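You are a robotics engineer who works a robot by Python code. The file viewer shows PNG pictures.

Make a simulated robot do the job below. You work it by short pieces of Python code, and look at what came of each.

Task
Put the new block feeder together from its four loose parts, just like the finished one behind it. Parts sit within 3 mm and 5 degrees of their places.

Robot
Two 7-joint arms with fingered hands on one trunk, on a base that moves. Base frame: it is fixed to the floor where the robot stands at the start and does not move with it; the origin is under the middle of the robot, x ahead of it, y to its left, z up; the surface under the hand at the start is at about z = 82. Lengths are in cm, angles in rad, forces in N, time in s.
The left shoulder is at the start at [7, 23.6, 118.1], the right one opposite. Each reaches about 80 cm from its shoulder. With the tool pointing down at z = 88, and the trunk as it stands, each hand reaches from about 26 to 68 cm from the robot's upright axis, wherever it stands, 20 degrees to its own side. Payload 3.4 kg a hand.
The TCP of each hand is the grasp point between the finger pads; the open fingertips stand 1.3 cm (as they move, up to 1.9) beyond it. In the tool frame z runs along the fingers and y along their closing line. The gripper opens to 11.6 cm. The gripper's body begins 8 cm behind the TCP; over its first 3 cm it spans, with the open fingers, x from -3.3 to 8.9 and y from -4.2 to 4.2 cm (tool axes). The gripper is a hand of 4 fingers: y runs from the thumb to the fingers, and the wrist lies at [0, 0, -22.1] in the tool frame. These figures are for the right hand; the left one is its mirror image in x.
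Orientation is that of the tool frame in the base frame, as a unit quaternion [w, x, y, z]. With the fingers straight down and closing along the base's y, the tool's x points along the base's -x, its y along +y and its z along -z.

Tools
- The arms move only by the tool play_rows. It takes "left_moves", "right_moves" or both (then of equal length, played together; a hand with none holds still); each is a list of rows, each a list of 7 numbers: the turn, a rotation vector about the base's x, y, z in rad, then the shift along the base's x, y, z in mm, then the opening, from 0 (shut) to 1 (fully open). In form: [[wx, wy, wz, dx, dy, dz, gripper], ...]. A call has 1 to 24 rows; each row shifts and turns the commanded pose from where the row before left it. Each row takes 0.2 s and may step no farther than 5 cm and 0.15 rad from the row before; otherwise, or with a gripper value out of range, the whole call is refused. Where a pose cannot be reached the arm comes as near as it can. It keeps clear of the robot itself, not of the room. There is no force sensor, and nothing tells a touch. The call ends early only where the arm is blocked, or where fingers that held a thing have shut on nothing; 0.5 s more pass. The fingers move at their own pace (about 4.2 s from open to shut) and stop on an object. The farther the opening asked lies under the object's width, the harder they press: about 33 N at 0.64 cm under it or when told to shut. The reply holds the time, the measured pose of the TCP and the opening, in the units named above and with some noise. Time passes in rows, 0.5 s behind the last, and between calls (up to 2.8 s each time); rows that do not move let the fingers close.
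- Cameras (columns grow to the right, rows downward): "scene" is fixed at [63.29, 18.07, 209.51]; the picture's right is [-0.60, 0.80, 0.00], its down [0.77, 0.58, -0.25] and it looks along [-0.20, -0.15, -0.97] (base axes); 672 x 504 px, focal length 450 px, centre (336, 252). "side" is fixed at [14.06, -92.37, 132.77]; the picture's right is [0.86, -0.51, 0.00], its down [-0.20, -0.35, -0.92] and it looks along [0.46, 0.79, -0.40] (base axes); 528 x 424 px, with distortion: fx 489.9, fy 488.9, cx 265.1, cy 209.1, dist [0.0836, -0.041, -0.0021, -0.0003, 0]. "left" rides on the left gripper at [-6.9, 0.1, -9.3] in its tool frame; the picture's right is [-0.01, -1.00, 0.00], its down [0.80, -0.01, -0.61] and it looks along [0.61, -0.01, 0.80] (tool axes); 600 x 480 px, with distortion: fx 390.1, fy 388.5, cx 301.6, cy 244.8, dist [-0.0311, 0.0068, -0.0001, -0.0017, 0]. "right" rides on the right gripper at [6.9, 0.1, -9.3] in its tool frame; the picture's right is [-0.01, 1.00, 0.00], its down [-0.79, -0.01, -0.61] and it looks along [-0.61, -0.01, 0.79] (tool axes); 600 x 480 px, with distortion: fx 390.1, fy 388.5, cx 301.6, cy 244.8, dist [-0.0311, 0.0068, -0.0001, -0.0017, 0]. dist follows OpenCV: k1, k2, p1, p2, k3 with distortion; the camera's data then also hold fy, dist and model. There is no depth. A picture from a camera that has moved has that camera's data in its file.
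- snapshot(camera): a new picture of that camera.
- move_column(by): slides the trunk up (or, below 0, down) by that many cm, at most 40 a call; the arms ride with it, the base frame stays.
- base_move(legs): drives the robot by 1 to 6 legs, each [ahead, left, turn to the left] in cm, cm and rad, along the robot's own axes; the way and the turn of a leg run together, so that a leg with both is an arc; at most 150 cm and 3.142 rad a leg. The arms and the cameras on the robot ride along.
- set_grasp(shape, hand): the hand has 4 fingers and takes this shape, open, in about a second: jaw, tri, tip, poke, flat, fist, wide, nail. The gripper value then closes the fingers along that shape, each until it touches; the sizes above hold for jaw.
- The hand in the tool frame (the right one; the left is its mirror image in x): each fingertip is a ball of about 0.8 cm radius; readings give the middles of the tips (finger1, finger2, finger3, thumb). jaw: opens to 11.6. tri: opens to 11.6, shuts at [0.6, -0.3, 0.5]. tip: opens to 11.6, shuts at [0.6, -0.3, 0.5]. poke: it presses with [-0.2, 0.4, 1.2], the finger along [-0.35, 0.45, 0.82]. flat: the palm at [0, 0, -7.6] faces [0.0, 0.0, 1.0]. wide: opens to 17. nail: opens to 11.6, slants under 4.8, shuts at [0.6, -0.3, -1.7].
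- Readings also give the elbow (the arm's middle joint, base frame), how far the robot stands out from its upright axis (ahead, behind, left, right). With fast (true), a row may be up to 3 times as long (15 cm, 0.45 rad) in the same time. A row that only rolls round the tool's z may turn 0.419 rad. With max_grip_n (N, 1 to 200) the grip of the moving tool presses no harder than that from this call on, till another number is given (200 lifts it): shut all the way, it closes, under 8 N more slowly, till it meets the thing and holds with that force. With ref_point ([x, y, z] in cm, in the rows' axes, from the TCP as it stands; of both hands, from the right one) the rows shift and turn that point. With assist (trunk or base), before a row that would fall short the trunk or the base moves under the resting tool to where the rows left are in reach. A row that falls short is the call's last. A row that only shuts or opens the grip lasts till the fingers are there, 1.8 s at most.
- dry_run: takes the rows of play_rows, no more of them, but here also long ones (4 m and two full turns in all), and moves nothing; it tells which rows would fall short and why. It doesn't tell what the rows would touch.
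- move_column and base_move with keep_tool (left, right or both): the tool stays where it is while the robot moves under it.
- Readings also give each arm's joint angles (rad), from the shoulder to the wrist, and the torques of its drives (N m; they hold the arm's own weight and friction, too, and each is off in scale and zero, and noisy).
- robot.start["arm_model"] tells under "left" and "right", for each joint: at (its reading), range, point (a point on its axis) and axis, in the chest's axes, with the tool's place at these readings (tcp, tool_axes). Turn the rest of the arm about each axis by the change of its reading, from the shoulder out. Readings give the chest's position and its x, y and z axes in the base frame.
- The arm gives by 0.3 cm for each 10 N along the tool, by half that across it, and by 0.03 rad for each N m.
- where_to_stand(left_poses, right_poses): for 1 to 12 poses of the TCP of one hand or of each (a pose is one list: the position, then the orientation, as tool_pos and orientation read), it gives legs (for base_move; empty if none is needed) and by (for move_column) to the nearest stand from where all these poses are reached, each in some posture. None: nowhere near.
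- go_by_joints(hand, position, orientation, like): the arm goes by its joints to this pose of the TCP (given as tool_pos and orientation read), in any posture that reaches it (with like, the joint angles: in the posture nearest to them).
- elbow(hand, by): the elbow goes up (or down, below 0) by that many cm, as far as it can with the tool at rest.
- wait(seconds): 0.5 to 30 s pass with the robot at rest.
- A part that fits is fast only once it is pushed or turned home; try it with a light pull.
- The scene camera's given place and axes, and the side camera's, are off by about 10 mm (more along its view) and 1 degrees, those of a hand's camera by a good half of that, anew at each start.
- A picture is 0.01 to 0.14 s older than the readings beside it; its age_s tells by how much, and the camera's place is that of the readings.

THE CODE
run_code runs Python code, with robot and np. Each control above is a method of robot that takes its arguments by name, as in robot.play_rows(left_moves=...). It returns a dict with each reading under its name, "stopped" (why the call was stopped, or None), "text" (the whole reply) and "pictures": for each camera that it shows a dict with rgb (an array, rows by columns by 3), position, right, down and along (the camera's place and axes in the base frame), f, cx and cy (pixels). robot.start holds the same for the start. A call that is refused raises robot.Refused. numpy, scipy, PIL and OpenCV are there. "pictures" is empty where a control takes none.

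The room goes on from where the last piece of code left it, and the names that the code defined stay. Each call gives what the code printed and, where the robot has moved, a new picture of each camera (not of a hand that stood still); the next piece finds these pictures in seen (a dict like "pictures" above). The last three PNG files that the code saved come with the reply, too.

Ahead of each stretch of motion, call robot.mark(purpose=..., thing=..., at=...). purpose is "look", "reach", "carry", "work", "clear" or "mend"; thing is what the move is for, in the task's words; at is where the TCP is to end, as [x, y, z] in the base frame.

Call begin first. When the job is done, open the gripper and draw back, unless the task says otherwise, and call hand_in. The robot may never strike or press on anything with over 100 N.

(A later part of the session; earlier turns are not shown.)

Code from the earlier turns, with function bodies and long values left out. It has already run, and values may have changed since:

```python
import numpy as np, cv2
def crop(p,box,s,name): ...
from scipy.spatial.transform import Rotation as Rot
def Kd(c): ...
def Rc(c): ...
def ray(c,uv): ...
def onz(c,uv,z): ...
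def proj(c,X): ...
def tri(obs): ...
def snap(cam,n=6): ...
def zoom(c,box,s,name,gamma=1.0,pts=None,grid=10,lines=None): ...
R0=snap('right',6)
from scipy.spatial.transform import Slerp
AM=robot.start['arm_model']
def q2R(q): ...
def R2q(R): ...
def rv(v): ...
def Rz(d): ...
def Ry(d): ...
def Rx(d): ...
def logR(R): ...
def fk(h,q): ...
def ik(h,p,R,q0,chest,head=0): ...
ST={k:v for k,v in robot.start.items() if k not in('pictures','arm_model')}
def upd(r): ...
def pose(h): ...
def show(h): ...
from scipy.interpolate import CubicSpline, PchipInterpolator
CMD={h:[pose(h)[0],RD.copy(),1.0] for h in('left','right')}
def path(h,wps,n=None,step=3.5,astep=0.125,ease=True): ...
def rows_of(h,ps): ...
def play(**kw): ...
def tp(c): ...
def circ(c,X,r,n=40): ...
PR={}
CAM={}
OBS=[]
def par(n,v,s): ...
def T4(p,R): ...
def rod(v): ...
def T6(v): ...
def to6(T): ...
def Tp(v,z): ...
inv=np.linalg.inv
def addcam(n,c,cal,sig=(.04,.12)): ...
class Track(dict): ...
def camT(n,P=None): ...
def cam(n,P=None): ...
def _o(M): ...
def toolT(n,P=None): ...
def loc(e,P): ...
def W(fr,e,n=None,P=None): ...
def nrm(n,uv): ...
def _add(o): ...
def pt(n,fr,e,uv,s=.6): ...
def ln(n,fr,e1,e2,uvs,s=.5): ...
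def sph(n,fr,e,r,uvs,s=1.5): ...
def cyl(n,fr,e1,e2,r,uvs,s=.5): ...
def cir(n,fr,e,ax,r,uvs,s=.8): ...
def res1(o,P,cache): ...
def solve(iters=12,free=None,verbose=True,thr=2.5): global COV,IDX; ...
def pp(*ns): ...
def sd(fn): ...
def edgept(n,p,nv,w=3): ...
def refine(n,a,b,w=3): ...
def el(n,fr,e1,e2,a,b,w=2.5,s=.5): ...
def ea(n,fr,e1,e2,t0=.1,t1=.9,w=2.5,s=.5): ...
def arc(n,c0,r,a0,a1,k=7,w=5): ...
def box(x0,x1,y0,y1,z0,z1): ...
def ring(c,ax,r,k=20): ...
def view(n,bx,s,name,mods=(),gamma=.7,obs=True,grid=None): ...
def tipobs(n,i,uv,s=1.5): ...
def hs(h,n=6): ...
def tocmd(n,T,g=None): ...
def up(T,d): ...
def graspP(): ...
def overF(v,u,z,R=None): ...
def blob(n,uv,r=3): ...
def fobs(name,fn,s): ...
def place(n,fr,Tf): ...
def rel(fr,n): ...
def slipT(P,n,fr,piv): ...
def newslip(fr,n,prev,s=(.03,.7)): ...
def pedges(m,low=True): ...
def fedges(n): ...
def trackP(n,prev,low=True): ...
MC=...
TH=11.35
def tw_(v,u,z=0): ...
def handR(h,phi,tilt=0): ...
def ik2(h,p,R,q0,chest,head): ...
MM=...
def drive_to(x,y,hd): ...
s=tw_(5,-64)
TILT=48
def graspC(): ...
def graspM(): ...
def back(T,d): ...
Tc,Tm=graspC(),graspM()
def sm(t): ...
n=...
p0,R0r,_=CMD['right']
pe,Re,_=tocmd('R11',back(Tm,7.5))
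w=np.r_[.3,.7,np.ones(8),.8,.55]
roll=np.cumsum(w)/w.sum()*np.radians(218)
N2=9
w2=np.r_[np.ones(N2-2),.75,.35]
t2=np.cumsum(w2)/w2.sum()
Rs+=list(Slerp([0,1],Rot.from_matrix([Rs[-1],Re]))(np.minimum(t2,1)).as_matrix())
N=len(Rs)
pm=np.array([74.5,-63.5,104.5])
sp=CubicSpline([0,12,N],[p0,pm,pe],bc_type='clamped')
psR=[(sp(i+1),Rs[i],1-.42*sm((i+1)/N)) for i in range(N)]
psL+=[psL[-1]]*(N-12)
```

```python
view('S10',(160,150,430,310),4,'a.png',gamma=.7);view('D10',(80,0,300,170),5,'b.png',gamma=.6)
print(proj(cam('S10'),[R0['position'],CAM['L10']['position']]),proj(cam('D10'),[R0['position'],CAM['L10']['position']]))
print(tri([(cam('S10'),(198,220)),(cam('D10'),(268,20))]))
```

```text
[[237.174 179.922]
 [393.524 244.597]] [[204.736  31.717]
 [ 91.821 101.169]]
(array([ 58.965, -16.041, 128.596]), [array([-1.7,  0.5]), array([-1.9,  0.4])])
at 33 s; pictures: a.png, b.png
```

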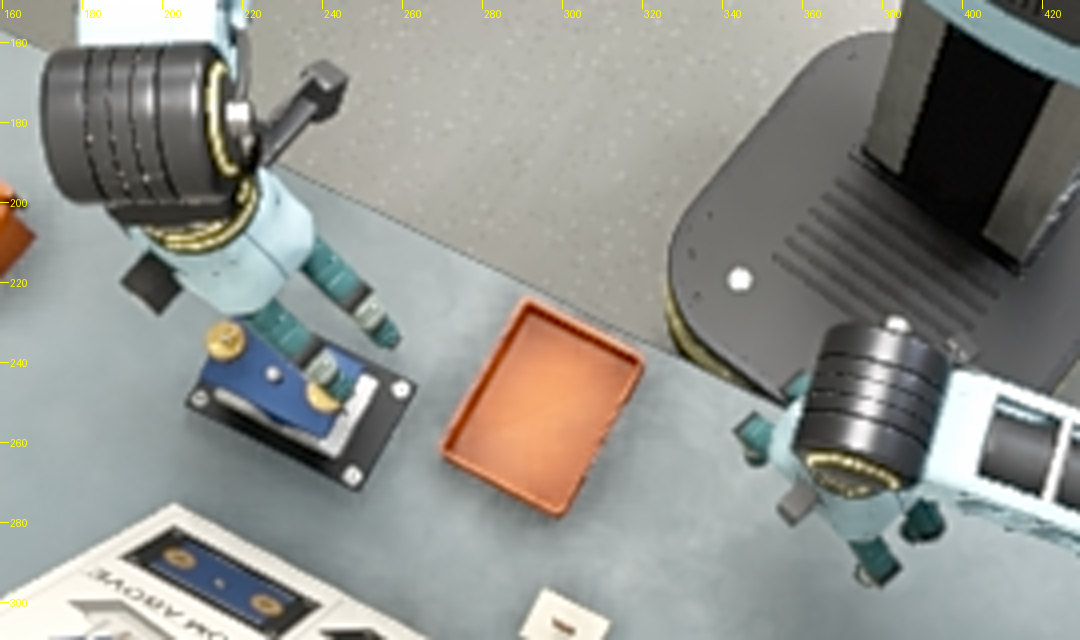

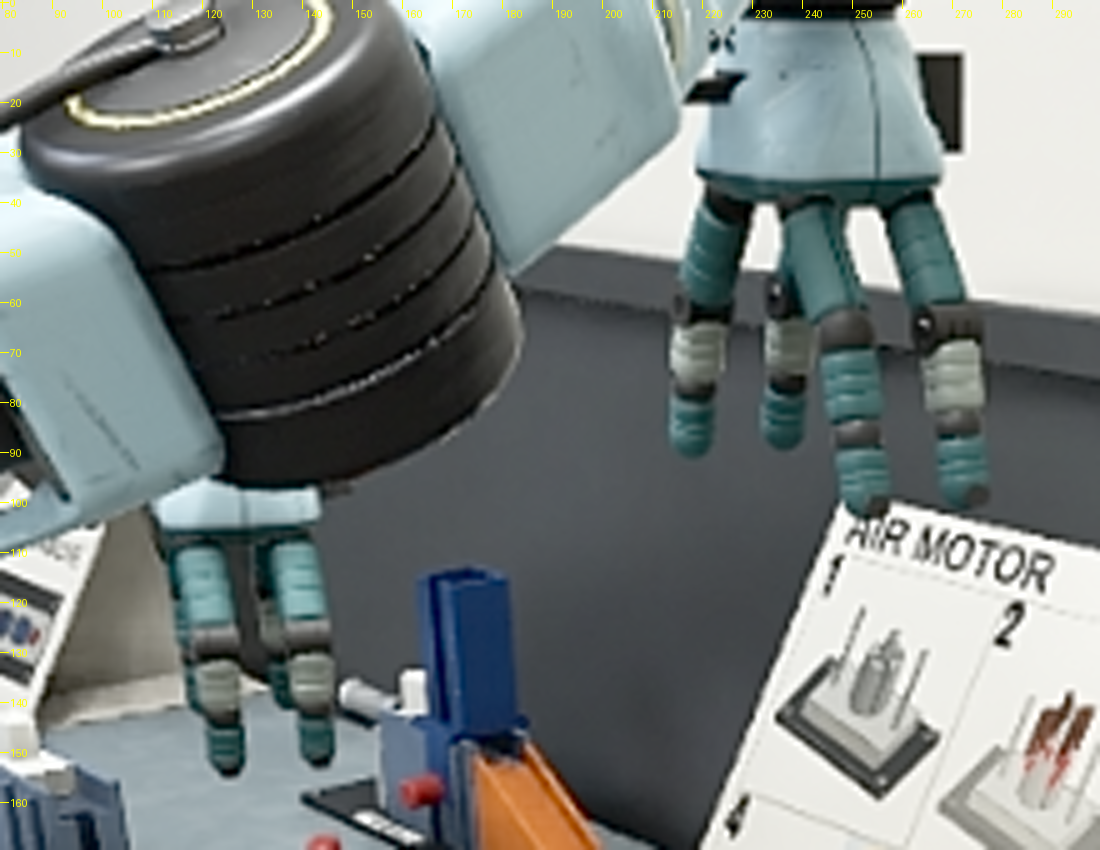

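```python
robot.mark(purpose='reach',thing='orange chute (left hand) and blue magazine (right hand) of the block feeder',at=Tc[:3,3].round(1).tolist())
try:
    r=play(left=psL,right=psR)
    addcam('L12',hs('left'),'left');addcam('R12',hs('right'),'right')
    view('L12',(130,0,470,260),3.5,'a.png',[('C0',MC)]);view('R12',(100,100,500,480),3,'b.png',[('M0',MM)],gamma=.5)
except robot.Refused as e: print('refused',e)
```

```text
refused row 2 steps farther than a row can; nothing moved
at 33 s; pictures: scene, side
```

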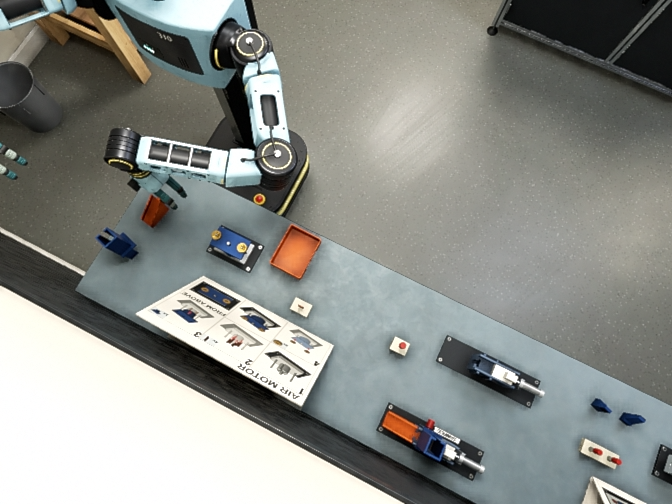

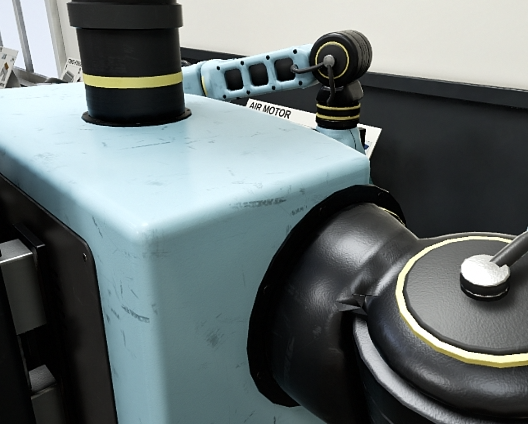

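```python
def swingtwist(Ra,Rb,turns=0):
    za,zb=Ra[:,2],Rb[:,2];ax=np.cross(za,zb);s_=np.linalg.norm(ax);sw=ax/max(s_,1e-9)*np.arctan2(s_,za@zb)
    tw=logR((rv(sw)@Ra).T@Rb)[2]+2*np.pi*turns;return sw,tw
sw,twi=swingtwist(R0r,Re)
if twi>0: twi-=2*np.pi
N=34;w=np.r_[.4,.8,np.ones(N-4),.8,.4];tt=np.cumsum(w)/w.sum()
w0=p0-22*R0r[:,2];w1=pe-22*Re[:,2]
psR=[]
for t in tt:
    R=rv(sw*sm(t))@R0r@rv([0,0,twi*t]);wr=w0+(w1-w0)*t
    psR.append((wr+22*R[:,2],R,1-.42*sm(t)))
rr_=np.array(rows_of('right',psR));print(np.linalg.norm(rr_[:,:3],axis=1).max(),np.array([p[0] for p in psR])[[0,5,10,15,20,23,26,29,31,33]].round(1))
psL=path('left',[tocmd('L11',up(Tc,6.5),.58)],n=12);psL+=[psL[-1]]*10
r=play(left=psL,right=psR[:22])
addcam('L12',hs('left'),'left');addcam('R12',hs('right'),'right')
view('L12',(130,0,470,260),3.5,'a.png',[('C0',MC)]);view('R12',(0,0,600,480),2,'b.png',[('M0',MM),('C0',MC)],gamma=.5)
```

```text
0.1421200624737514 [[ 75.  -66.4 117.6]
 [ 74.8 -65.4 113.6]
 [ 74.8 -62.7 109.8]
 [ 74.8 -59.1 106.7]
 [ 74.9 -55.6 104.5]
 [ 74.9 -54.  103.3]
 [ 74.8 -52.8 102. ]
 [ 74.7 -52.  100.3]
 [ 74.7 -51.8  99. ]
 [ 74.6 -51.9  98. ]]
t 38.1 left [61.78, -47.53, 91.2] [-0.001, 1.0, 0.016, 0.0] grip 6.8 
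 tips [[-1.94, 4.2, 0.53], [1.84, 4.24, 0.48], [1.92, -4.28, 0.43], [-1.9, -4.23, 0.53]] 
 q [1.377, 0.449, -1.487, 1.688, -1.749, 1.592, 2.634] 
 tau [11.79, -0.41, 6.27, 0.98, -0.06, 0.04, 0.01] elbow [43.56, -23.17, 113.21] chest [18.6, -61.62, 118.32] base [17.95, -61.73, 0.203]
 err pos [-0.03 -0.17  0.03] rot deg [0.22 0.02 0.13]
t 38.1 right [74.74, -55.08, 104.01] [-0.297, 0.954, -0.021, 0.014] grip 8.27 
 tips [[1.84, 4.91, 0.55], [-1.89, 4.92, 0.53], [-1.88, -4.93, 0.48], [1.82, -4.8, 0.48]] 
 q [1.475, 0.618, -1.304, 1.475, -1.401, 1.23, -0.511] 
 tau [15.9, 0.19, 5.84, 2.99, 0.05, -0.27, -0.06] elbow [55.8, -91.76, 116.5] chest [18.6, -61.62, 118.32] base [17.95, -61.73, 0.203]
 err pos [-0.14 -0.04 -0.04] rot deg [-0.02  0.49  0.09]
>> left joints allow a turn about the tool's z of: [5.585, -0.349]
>> right joints allow a turn about the tool's z of: [3.491, -2.443]
at 38 s; pictures: scene, right, left, side, a.png, b.png
```

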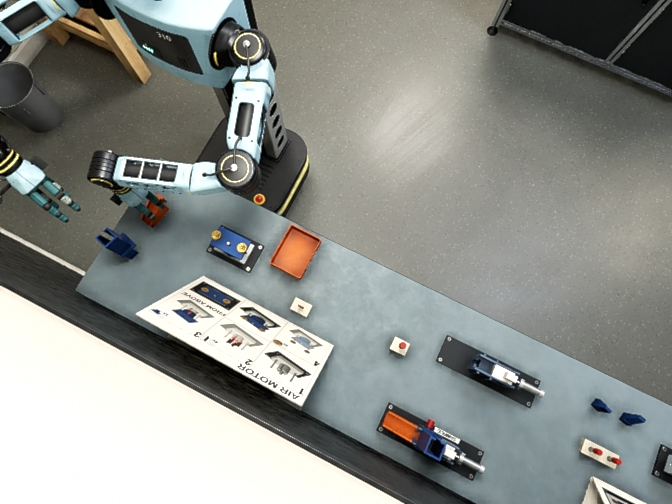

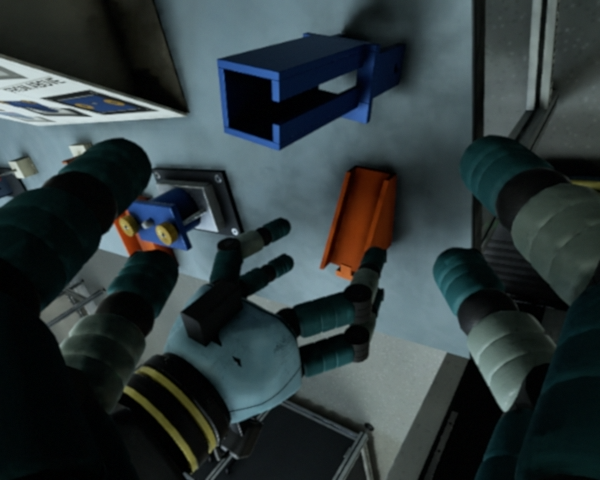

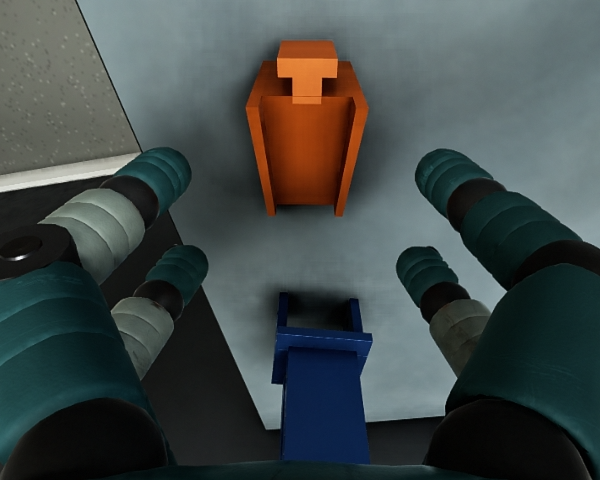

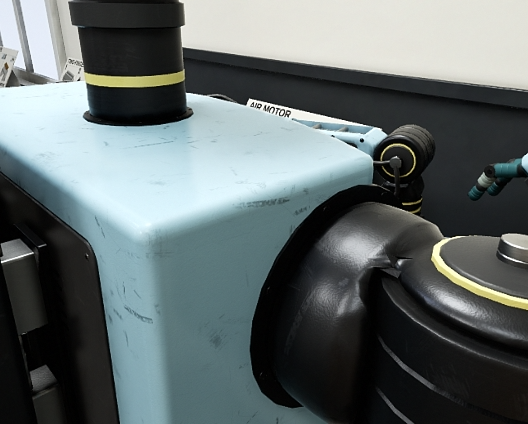

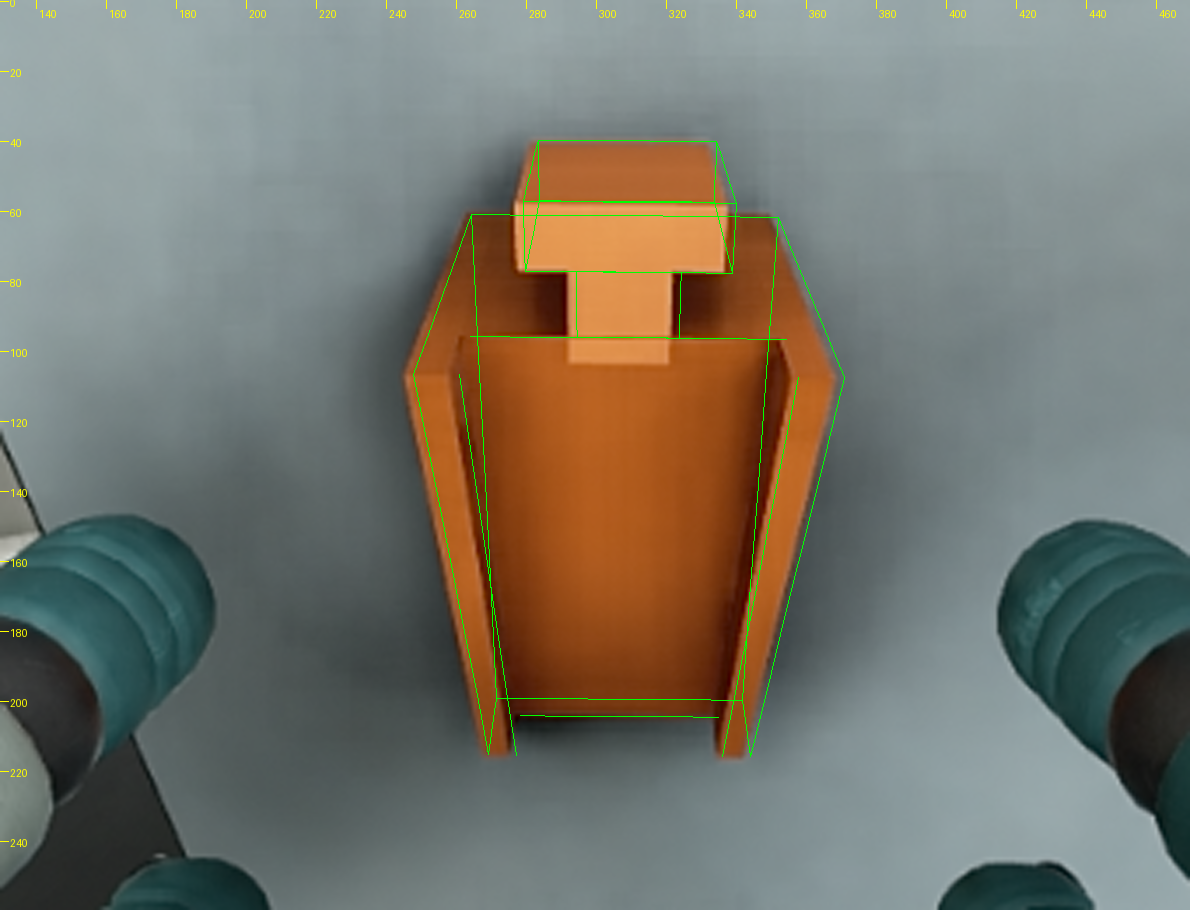

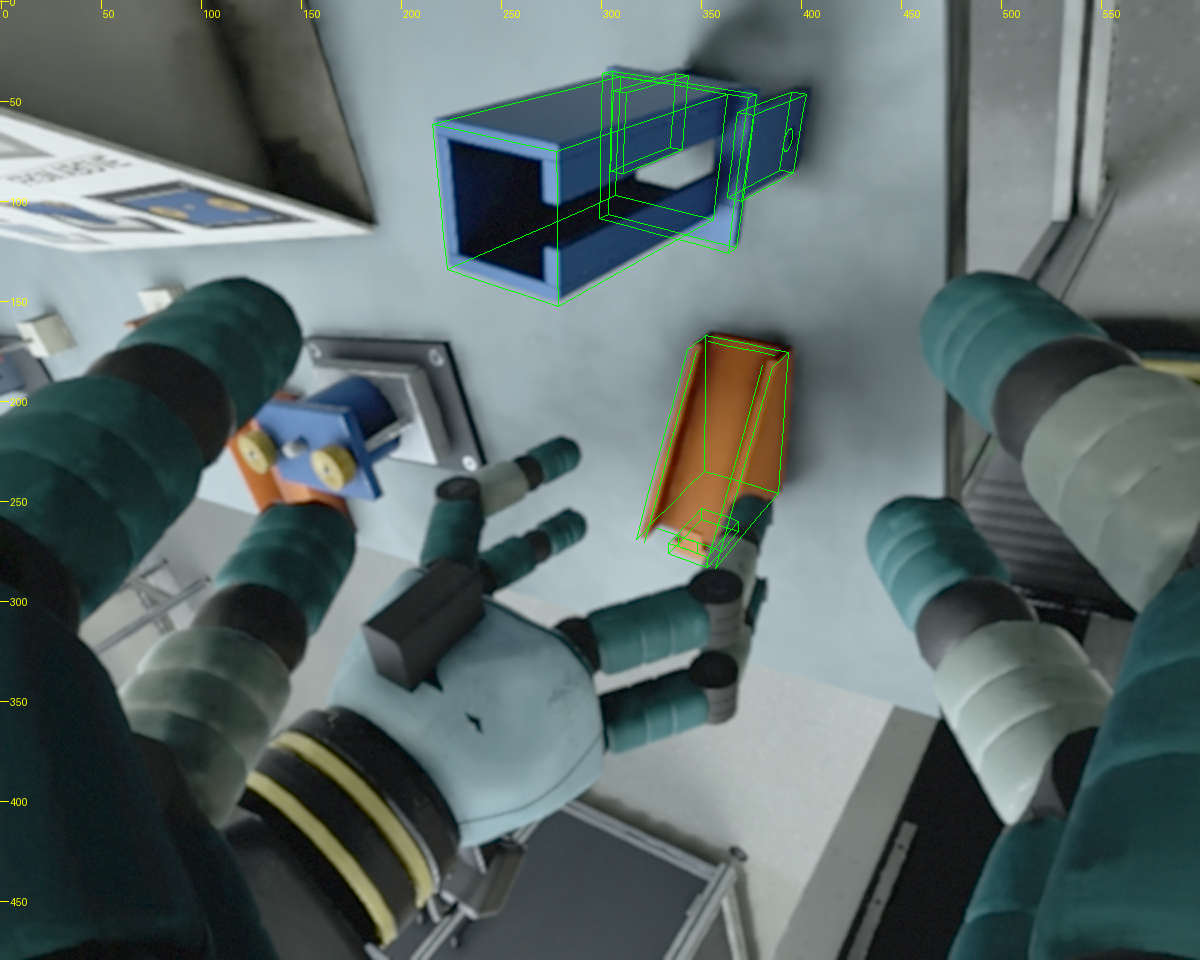

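```python
def cedges(n,fr,w=3.5,full=True):
    E=[('-tq,t2,tb','tq,t2,tb',.1,.9),('-tq,t2,ct','tq,t2,ct',.1,.9),('-tn,t0,ct','tn,t0,ct',.2,.8)]
    for s in('-',''):
        E+=[(f'{s}tq,t2,tb',f'{s}tq,t2,ct',.15,.85),(f'{s}tq,t1,ct',f'{s}tq,t2,ct',.15,.7),(f'{s}tn,0,ct',f'{s}tn,t1,ct',.15,.85),(f'{s}tn,t1,ct',f'{s}tq,t1,ct',.3,.7),(f'{s}cx,0,0',f'{s}cx,0,cb',.15,.9)]
        if full: E+=[(f'{s}cx,0,cb',f'{s}cx,-cl,cf',.05,.9)]
    if full: E+=[('-cwi,-cl,cg','cwi,-cl,cg',.15,.85)]
    for a,b,t0_,t1_ in E: ea(n,fr,a,b,t0_,t1_,w=w)
cedges('L12','C0')
for a,b in [('-mt,mu,mf','-mt,mu,mh'),('mt,mu,mf','mt,mu,mh')]: ea('L12','M0',a,b,.4,.85,w=4)
for a,b in [('-lx1,ly,0','-lx1,ly,ml'),('lx1,ly,0','lx1,ly,ml')]: ea('L12','M0',a,b,.15,.7,w=3)
ea('L12','M0','-fx,fy,ml','fx,fy,ml',.25,.7)
def r12(w):
    for a,b,t0_,t1_ in [('mt,-mu,mf','mt,-mu,mh',.15,.9),('-mt,mu,mf','-mt,mu,mh',.3,.9),('mt,-mu,mh','mt,mu,mh',.1,.9),('-mt,mu,mh','mt,mu,mh',.1,.9),('-lx1,-ly,0','-lx1,ly,0',.1,.9),('-lx1,ly,0','-lx1,ly,ml',.1,.6),('-lx1,-ly,0','-lx1,-ly,ml',.1,.6)]: ea('R12','M0',a,b,t0_,t1_,w=w,s=.6)
    for a,b,t0_,t1_ in [('cx,0,cb','cx,-cl,cf',.1,.9),('-cx,0,0','-cx,-cl,0',.15,.9),('-cx,-cl,0','cx,-cl,0',.1,.9)]: ea('R12','C0',a,b,t0_,t1_,w=w,s=.6)
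r12(4)
tipobs('R12',3,arc('R12',(120,168),30,-25,110));tipobs('R12',0,arc('R12',(490,165),30,70,205));tipobs('R12',1,arc('R12',(456,270),23,95,205))
solve();cedges('L12','C0',1.5);r12(2)
for a,b in [('mi,-mi,mh','mi,mi,mh'),('-mi,mi,mh','mi,mi,mh'),('-mi,-mi,mh','mi,-mi,mh')]: ea('R12','M0',a,b,.15,.85,w=2,s=.6)
solve();pp('cal_right cal_left zt C0 M0 cl cx cb cf ct tq tn t1 t2 tb mt mu mh mi n_R12 n_L12')
Tc,Tm=graspC(),graspM()
psL=path('left',[tocmd('L12',Tc,.5)],n=6);psL+=[psL[-1]]*6
r=play(left=psL,right=psR[22:])
addcam('L13',hs('left'),'left');addcam('R13',hs('right'),'right')
view('L13',(130,60,470,330),3.5,'a.png',[('C0',MC)]);view('R13',(0,0,600,480),2,'b.png',[('M0',MM),('C0',MC)],gamma=.5)
```

```text
rough edge L12 -mt,mu,mf -mt,mu,mh 0.43 13.8
cost 318.0 n 1123 it 2
  big L6 F ('-bw,0,hp', '-bw,0,bh') [ 0.3 -1.3]
  big L8 F ('bw,0,bh-.1', 'bw,bl,bh-.1') [1.4 0.3]
  big L12 M0 ('-mt,mu,mf', '-mt,mu,mh') [ 2.8 -0.5]
cost 319.9 n 1129 it 1
  big L6 F ('-bw,0,hp', '-bw,0,bh') [ 0.3 -1.3]
  big L8 F ('bw,0,bh-.1', 'bw,bl,bh-.1') [1.4 0.3]
  big L12 M0 ('-mt,mu,mf', '-mt,mu,mh') [ 2.8 -0.5]
cal_right [-0.084 -0.022  0.709 -0.574 -0.116  0.063] +- [0.04  0.057 0.072 0.132 0.138 0.111]
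cal_left [ 0.181  0.142 -0.929 -0.394 -0.712 -0.024] +- [0.023 0.05  0.07  0.067 0.078 0.071]
zt 82.064 +- [0.09]
C0 [ 58.679 -47.338  91.699] +- [0.054 0.055 0.15 ]
M0 [ 75.113 -45.973  85.443] +- [0.058 0.06  0.219]
cl 7.394 +- [0.036]
cx 2.012 +- [0.011]
cb 6.446 +- [0.063]
cf 1.684 +- [0.057]
ct 5.276 +- [0.067]
tq 1.007 +- [0.008]
tn 0.514 +- [0.008]
t1 0.638 +- [0.022]
t2 1.256 +- [0.021]
tb 2.161 +- [0.086]
mt 2.022 +- [0.01]
mu 1.985 +- [0.011]
mh 13.879 +- [0.037]
mi 1.583 +- [0.011]
n_R12 [ 0.031  0.004  0.078 -0.062 -0.086 -0.001] +- [0.068 0.065 0.073 0.122 0.124 0.122]
n_L12 [ 0.01   0.01   0.016 -0.013 -0.021  0.004] +- [0.057 0.056 0.057 0.115 0.097 0.095]
t 40.8 left [61.6, -47.44, 84.74] [-0.001, 1.0, 0.016, 0.0] grip 5.8 
 tips [[-1.92, 3.68, 0.5], [1.9, 3.86, 0.47], [1.99, -3.64, 0.51], [-1.93, -3.73, 0.37]] 
 q [1.276, 0.436, -1.56, 1.635, -1.85, 1.477, 2.613] 
 tau [11.65, -0.63, 6.04, 1.32, -0.07, 0.02, -0.01] elbow [42.87, -23.49, 110.6] chest [18.57, -61.62, 118.14] base [17.95, -61.73, 0.203]
 err pos [-0.15 -0.18  0.11] rot deg [0.37 0.01 0.28]
t 40.8 right [74.32, -51.85, 97.98] [-0.273, 0.673, 0.619, 0.299] grip 6.86 
 tips [[1.88, 4.1, 0.5], [-1.94, 4.16, 0.44], [-1.97, -4.12, 0.46], [1.87, -4.18, 0.47]] 
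 q [1.213, 0.635, -1.23, 1.524, -1.447, 0.937, -2.15] 
 tau [14.87, 1.39, 5.87, 3.96, 0.19, -0.38, -0.13] elbow [54.64, -92.58, 110.85] chest [18.57, -61.62, 118.14] base [17.95, -61.73, 0.203]
 err pos [-0.27  0.01 -0.05] rot deg [-0.18 -0.09 -0.1 ]
>> left joints allow a turn about the tool's z of: [5.585, -0.349]
>> right joints allow a turn about the tool's z of: [5.236, -0.698]
at 41 s; pictures: scene, right, left, side, a.png, b.png
```

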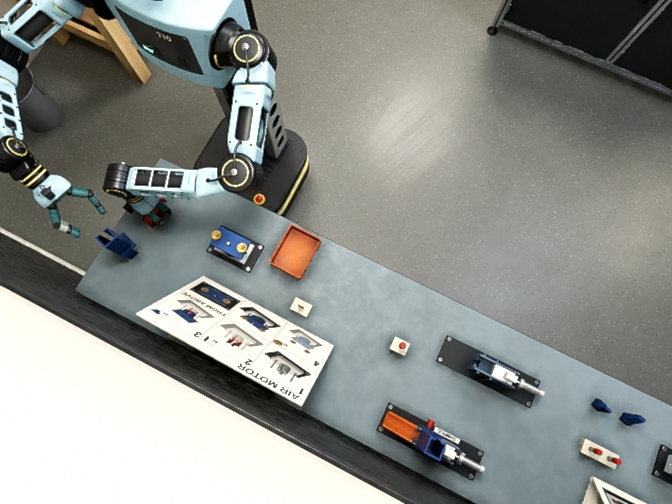

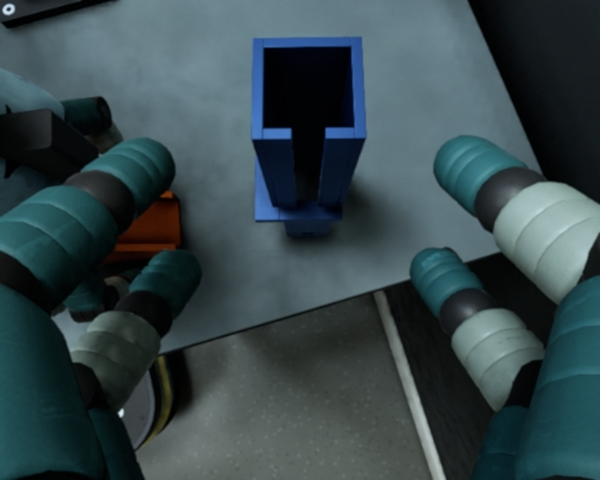

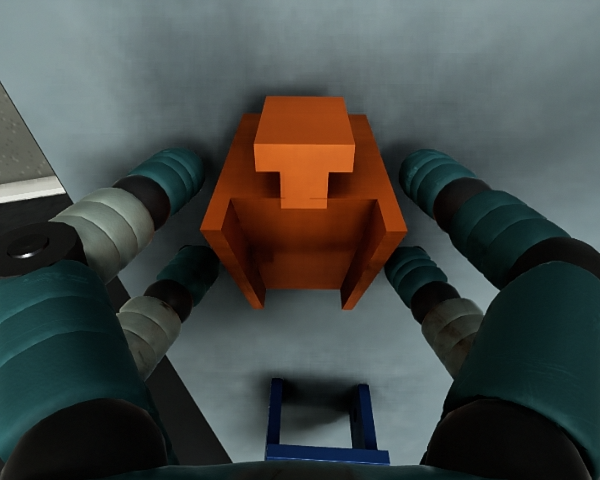

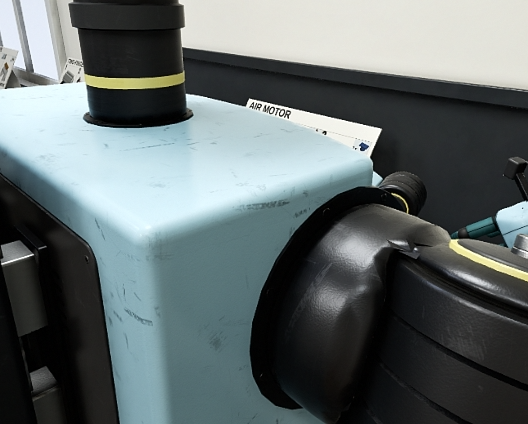

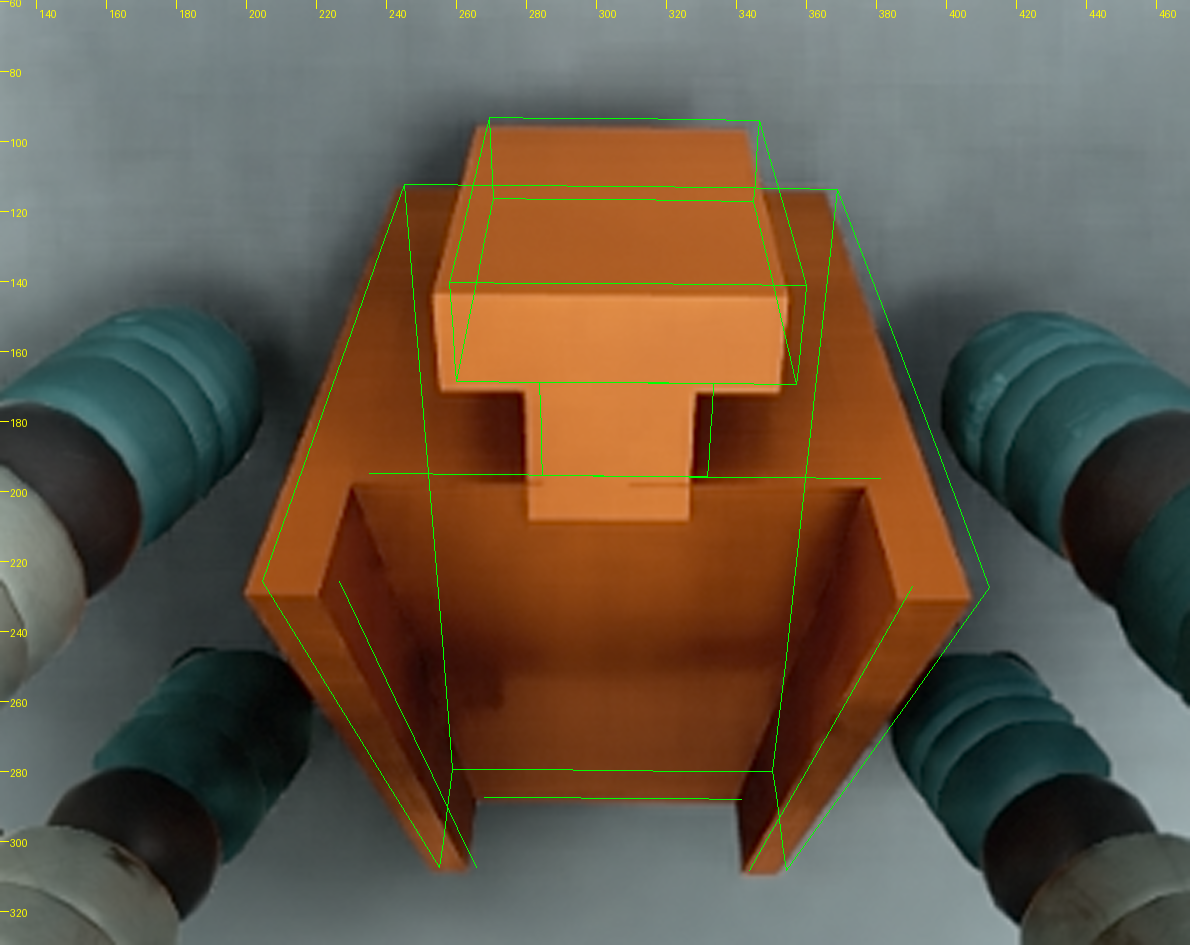

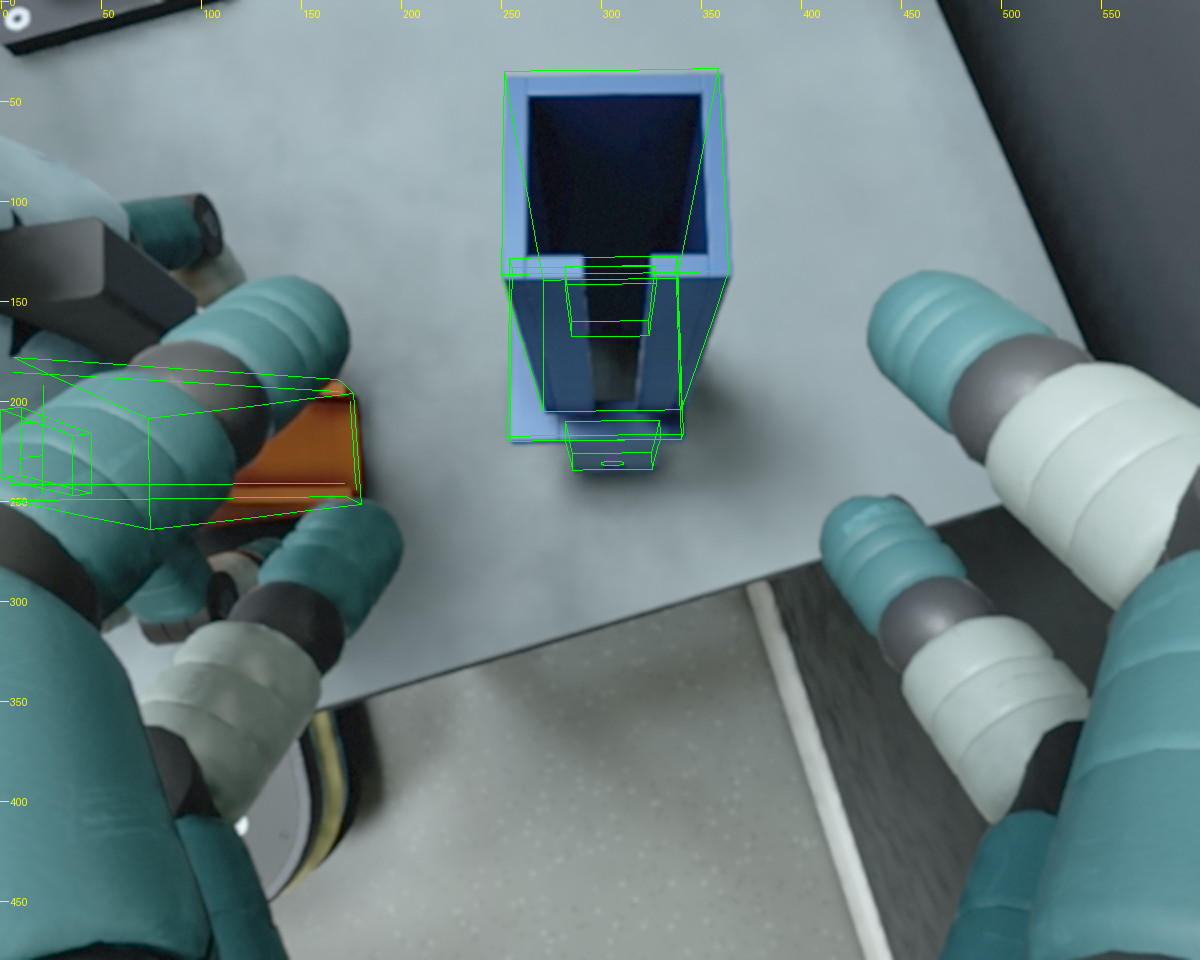

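```python
OBS[:]=[o for o in OBS if not(o['n']=='L12' and o['e']==('-mt,mu,mf','-mt,mu,mh'))]
for e,uv in [('-tq,t2,ct',(253,143.3)),('tq,t2,ct',(354.7,143.8)),('-cx,0,cb',(199.3,228.8)),('cx,0,cb',(407,230.7)),('cx,-cl,cf',(351.5,309.3))]: pt('L13','C0',e,uv,1.)
def medges(n,fr,w,legs=True):
    E=[('mt,-mu,mh','mt,mu,mh',.1,.9),('-mt,mu,mh','mt,mu,mh',.1,.9),('-mt,-mu,mh','mt,-mu,mh',.1,.9),('mi,-mi,mh','mi,mi,mh',.1,.9),('-mi,mi,mh','mi,mi,mh',.1,.9),('-mi,-mi,mh','mi,-mi,mh',.1,.9),('-mt,ms,mh','-mt,mu,mh',.15,.85),('-mt,-ms,mh','-mt,-mu,mh',.15,.85),('-mi,ms,mh','-mi,mi,mh',.15,.85),('-mi,-ms,mh','-mi,-mi,mh',.15,.85),('-mt,-mu,mf','-mt,-mu,mh',.1,.9),('-fx,fy,mf','fx,fy,mf',.05,.4),('-fx,ly,ml','-fx,fy,ml',.2,.85)]
    if legs: E+=[('-lx1,-ly,0','-lx1,ly,0',.15,.85),('-lx1,ly,0','-lx1,ly,ml',.15,.85)]
    for a,b,t0_,t1_ in E: ea(n,fr,a,b,t0_,t1_,w=w,s=.6)
medges('R13','M0',3.5)
tipobs('R13',3,arc('R13',(144,168),30,-25,110));tipobs('R13',0,arc('R13',(463,165),30,70,205));tipobs('R13',1,arc('R13',(433,270),23,95,205));tipobs('R13',2,arc('R13',(178,272),23,-25,85))
solve(verbose=False);cedges('L13','C0',2);medges('R13','M0',2);solve()
pp('cal_right C0 M0 tq tn t1 t2 tb ct cx');Tc,Tm=graspC(),graspM();print(to6(inv(toolT('L13'))@Tc))
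p,R,_=CMD['left']
r=play(left=[(p,R,0.0)],max_grip_n=25)
addcam('L14',hs('left'),'left');view('L14',(130,60,470,330),3.5,'a.png',[('C0',MC)])
```

```text
rough edge R13 -lx1,-ly,0 -lx1,ly,0 0.43 5.7
  rough edge R13 -lx1,-ly,0 -lx1,ly,0 0.42 5.6
cost 352.3 n 1227 it 2
  big L6 F ('-bw,0,hp', '-bw,0,bh') [ 0.3 -1.3]
  big L8 F ('bw,0,bh-.1', 'bw,bl,bh-.1') [1.4 0.3]
  big R13 M0 ('-lx1,-ly,0', '-lx1,ly,0') [0.9 1.7]
cal_right [-0.082 -0.088  0.717 -0.853 -0.135  0.017] +- [0.031 0.048 0.065 0.11  0.113 0.103]
C0 [ 58.696 -47.374  91.729] +- [0.045 0.046 0.126]
M0 [ 75.138 -45.999  85.447] +- [0.048 0.05  0.179]
tq 1.007 +- [0.006]
tn 0.508 +- [0.005]
t1 0.637 +- [0.02]
t2 1.248 +- [0.019]
tb 2.163 +- [0.071]
ct 5.267 +- [0.056]
cx 2.011 +- [0.01]
[ 0.118 -0.028 -0.06  -0.213 -0.056  0.171]
t 42.4 left [61.6, -47.44, 84.71] [-0.001, 1.0, 0.016, 0.0] grip 3.55 
 tips [[-1.94, 2.71, 0.42], [1.87, 2.54, 0.41], [1.89, -2.39, 0.46], [-1.87, -2.36, 0.41]] 
 q [1.276, 0.436, -1.56, 1.635, -1.85, 1.477, 2.613] 
 tau [11.86, -0.74, 6.14, 1.5, -0.07, 0.03, 0.03] elbow [42.87, -23.49, 110.6] chest [18.58, -61.62, 118.14] base [17.95, -61.73, 0.203]
 err pos [-0.15 -0.18  0.08] rot deg [0.37 0.01 0.28]
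>> left joints allow a turn about the tool's z of: [5.585, -0.349]
at 42 s; pictures: scene, left, side, a.png
```

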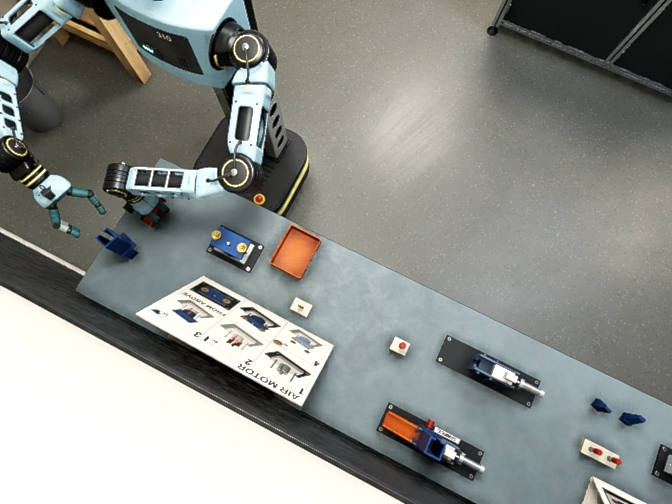

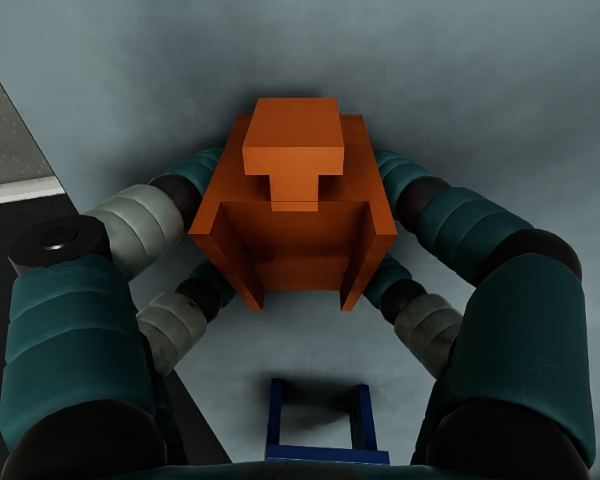

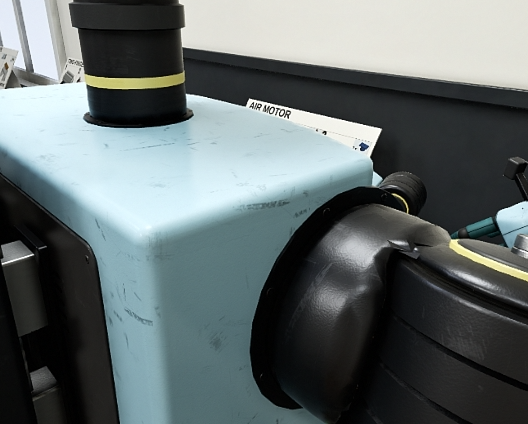

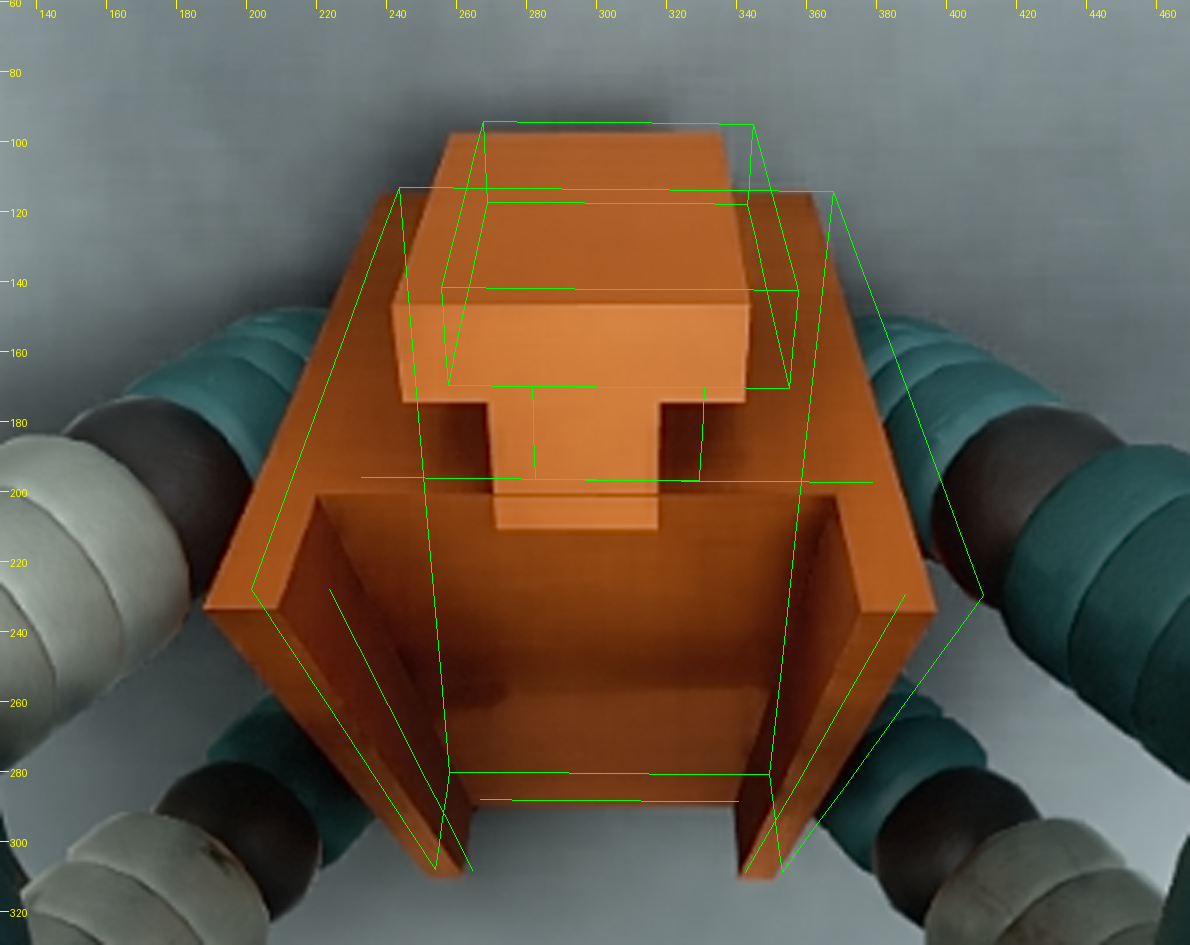

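```python
def ik3(h,p,R,q0,chest,head,q3):
    C=Rz(head);pl=C.T@(np.array(p)-chest);Rl=C.T@R;q=np.array(q0,float);q[2]=q3;idx=[0,1,3,4,5,6]
    for it in range(40):
        a,b,pts,ax=fk(h,q);e=np.r_[pl-a,30*logR(Rl@b.T)]
        if np.linalg.norm(e)<.01: break
        J=np.array([np.r_[np.cross(ax[i],a-pts[i]),30*ax[i]] for i in idx]).T
        dq=np.linalg.solve(J.T@J+1*np.eye(6),J.T@e);q[idx]+=dq*min(1,.4/abs(dq).max())
    rg=np.array(AM[h]['range']);return q,np.linalg.norm(e),np.minimum(q-rg[:,0],rg[:,1]-q).min(),pts[3]+[0,0,chest[2]]
def scan(name,h,p,R,q0,ch,hd,q3s=(-1.7,-1.3,-.9,-.5)):
    for q3 in q3s:
        q,e,m,elb=ik3(h,p,R,q0,ch,hd,q3)
        if e<.1: print('  ',name,q.round(2),'margin %.2f'%m,elb.round(0))
for v,u,hd,z in [(-3,42,TH,118),(-5,60,TH,118),(-3,50,TH-15,118)]:
    ch=tw_(v,u,z);print('stand',v,u,hd,z)
    scan('Lchute','left',W('F','0,-3,3.5'),handR('left',101.4,0),[1.3,.5,-1.4,1.4,-1.7,1.5,1.5],ch,hd,(-1.4,))
    scan('Rmag','right',W('F','0,3,14.5'),handR('right',TH,TILT),[1.1,.5,-1.3,2,-2.5,1.5,-.3],ch,hd,(-1.7,-1.3,-.9))
    scan('Rpick','right',W('K','0,0,8'),handR('right',TH,0),[1.3,.8,-1.3,1.5,-1.6,1.5,-.8],ch,hd,(-1.3,))
    for t in(48,80):
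      for x in(-12,-5):
        scan(f'Rpin{t} {x}','right',W('F',f'{x},3,{3.6 if t==48 else 6.5}'),handR('right',TH,t),[.5,.5,-1.3,2,-2.8,1.2,0],ch,hd,(-1.9,-1.3,-.7))
```

```text
stand -3 42 11.35 118
   Lchute [ 1.26 -0.09 -1.4   0.87 -1.93  1.52  0.94] margin 0.31 [ 33.  18. 110.]
   Rmag [ 1.48  0.28 -1.7   1.85 -2.53  1.5   0.1 ] margin 0.33 [ 34. -29. 115.]
   Rmag [ 1.05  0.25 -1.3   1.85 -2.87  1.66 -0.25] margin -0.00 [ 31. -28. 105.]
   Rmag [ 0.6   0.02 -0.9   1.85 -3.31  1.69 -0.7 ] margin -0.45 [ 24. -22.  97.]
   Rpick [ 1.3   0.53 -1.3   1.16 -1.84  1.6  -0.98] margin 0.41 [ 31. -35. 112.]
   Rpin48 -12 [ 1.2   0.23 -1.9   2.03 -2.87  1.7   0.37] margin -0.00 [ 32. -27. 107.]
   Rpin48 -12 [ 0.44  0.25 -1.3   2.03 -3.46  1.68 -0.31] margin -0.60 [ 19. -28.  94.]
   Rpin48 -12 [-0.53 -0.43 -0.7   2.03 -4.11  1.   -1.16] margin -1.25 [ -4. -11.  96.]
   Rpin48 -5 [ 1.3   0.23 -1.9   1.85 -2.77  1.49  0.31] margin 0.09 [ 33. -27. 110.]
   Rpin48 -5 [ 0.65  0.25 -1.3   1.85 -3.25  1.56 -0.26] margin -0.39 [ 24. -28.  97.]
   Rpin48 -5 [-0.04 -0.21 -0.7   1.85 -3.82  1.26 -0.96] margin -0.96 [  8. -16.  92.]
   Rpin80 -12 [ 0.82  0.24 -1.9   1.92 -3.79  1.84  0.2 ] margin -0.92 [ 26. -27.  99.]
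   Rpin80 -12 [ 0.13  0.26 -1.3   1.92 -4.31  1.36 -0.17] margin -1.44 [ 11. -28.  91.]
   Rpin80 -12 [-0.62 -0.26 -0.7   1.92 -4.97  0.54 -0.24] margin -2.11 [ -7. -15.  96.]
   Rpin80 -5 [ 0.98  0.23 -1.9   1.79 -3.61  1.7   0.3 ] margin -0.75 [ 29. -27. 102.]
   Rpin80 -5 [ 0.36  0.25 -1.3   1.79 -4.1   1.33 -0.12] margin -1.24 [ 17. -28.  93.]
   Rpin80 -5 [-0.28 -0.18 -0.7   1.79 -4.6   0.68 -0.4 ] margin -1.74 [  2. -17.  92.]
stand -5 60 11.35 118
   Rmag [ 1.48  0.92 -1.7   2.13 -2.56  1.22 -0.13] margin 0.30 [ 25. -44. 116.]
   Rmag [ 1.11  0.91 -1.3   2.13 -2.65  1.33 -0.32] margin 0.22 [ 24. -43. 110.]
   Rmag [ 0.74  0.78 -0.9   2.13 -2.77  1.43 -0.55] margin 0.09 [ 22. -41. 104.]
   Rpick [ 1.34  0.69 -1.3   0.81 -1.78  1.54 -1.47] margin 0.46 [ 29. -39. 114.]
   Rpin48 -12 [ 1.16  0.99 -1.9   2.37 -3.09  1.35  0.17] margin -0.23 [ 22. -45. 110.]
   Rpin48 -12 [ 0.56  1.   -1.3   2.37 -3.18  1.35 -0.14] margin -0.32 [ 16. -45. 104.]
   Rpin48 -12 [-0.03  0.75 -0.7   2.37 -3.3   1.3  -0.56] margin -0.44 [  8. -41.  97.]
   Rpin48 -5 [ 1.29  0.9  -1.9   2.15 -2.94  1.19  0.13] margin -0.07 [ 25. -43. 112.]
   Rpin48 -5 [ 0.73  0.91 -1.3   2.15 -3.03  1.24 -0.2 ] margin -0.16 [ 20. -44. 104.]
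   Rpin48 -5 [ 0.18  0.66 -0.7   2.15 -3.16  1.26 -0.64] margin -0.30 [ 13. -39.  96.]
   Rpin80 -12 [ 0.82  0.94 -1.9   2.25 -3.97  1.52  0.34] margin -1.11 [ 19. -44. 105.]
   Rpin80 -12 [ 0.24  0.95 -1.3   2.25 -4.12  1.28  0.15] margin -1.25 [ 12. -44. 101.]
   Rpin80 -12 [-0.33  0.7  -0.7   2.25 -4.26  0.91 -0.09] margin -1.40 [  2. -40.  96.]
   Rpin80 -5 [ 0.99  0.88 -1.9   2.09 -3.8   1.39  0.4 ] margin -0.94 [ 23. -43. 107.]
   Rpin80 -5 [ 0.44  0.89 -1.3   2.09 -3.95  1.18  0.15] margin -1.09 [ 16. -43. 101.]
   Rpin80 -5 [-0.1   0.63 -0.7   2.09 -4.07  0.86 -0.16] margin -1.21 [  7. -38.  95.]
stand -3 50 -3.6500000000000004 118
   Lchute [ 1.26  0.1  -1.4   1.01 -1.9   1.52  1.16] margin 0.49 [ 33.  23. 110.]
   Rmag [ 1.49  0.22 -1.7   1.79 -2.52  1.29 -0.08] margin 0.34 [ 34. -27. 115.]
   Rmag [ 1.05  0.19 -1.3   1.79 -2.81  1.47 -0.43] margin 0.05 [ 31. -26. 105.]
   Rmag [ 0.61 -0.03 -0.9   1.79 -3.2   1.54 -0.88] margin -0.34 [ 24. -20.  97.]
   Rpick [ 1.41  0.   -1.3   0.39 -1.88  1.52 -1.46] margin 0.35 [ 34. -21. 114.]
   Rpin48 -12 [ 1.21  0.29 -1.9   2.06 -2.93  1.48  0.18] margin -0.07 [ 32. -29. 108.]
   Rpin48 -12 [ 0.47  0.31 -1.3   2.06 -3.34  1.48 -0.47] margin -0.48 [ 20. -29.  94.]
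   Rpin48 -12 [-0.4  -0.3  -0.7   2.06 -3.79  1.06 -1.37] margin -0.93 [ -1. -14.  94.]
   Rpin48 -5 [ 1.31  0.22 -1.9   1.83 -2.8   1.28  0.14] margin 0.06 [ 33. -27. 110.]
   Rpin48 -5 [ 0.66  0.24 -1.3   1.83 -3.17  1.37 -0.45] margin -0.31 [ 24. -28.  97.]
   Rpin48 -5 [-0.01 -0.21 -0.7   1.83 -3.62  1.17 -1.19] margin -0.76 [  9. -16.  92.]
   Rpin80 -12 [ 0.84  0.35 -1.9   1.98 -3.85  1.55  0.16] margin -0.98 [ 26. -30. 100.]
   Rpin80 -12 [ 0.17  0.37 -1.3   1.98 -4.2   1.11 -0.21] margin -1.33 [ 12. -31.  92.]
   Rpin80 -12 [-0.53 -0.11 -0.7   1.98 -4.5   0.38 -0.6 ] margin -1.64 [ -5. -19.  94.]
   Rpin80 -5 [ 0.99  0.27 -1.9   1.8  -3.68  1.42  0.26] margin -0.82 [ 29. -28. 103.]
   Rpin80 -5 [ 0.38  0.28 -1.3   1.8  -4.03  1.07 -0.16] margin -1.17 [ 17. -29.  93.]
   Rpin80 -5 [-0.23 -0.13 -0.7   1.8  -4.29  0.48 -0.66] margin -1.43 [  3. -18.  91.]
at 42 s; pictures: none, as the robot has not moved
```

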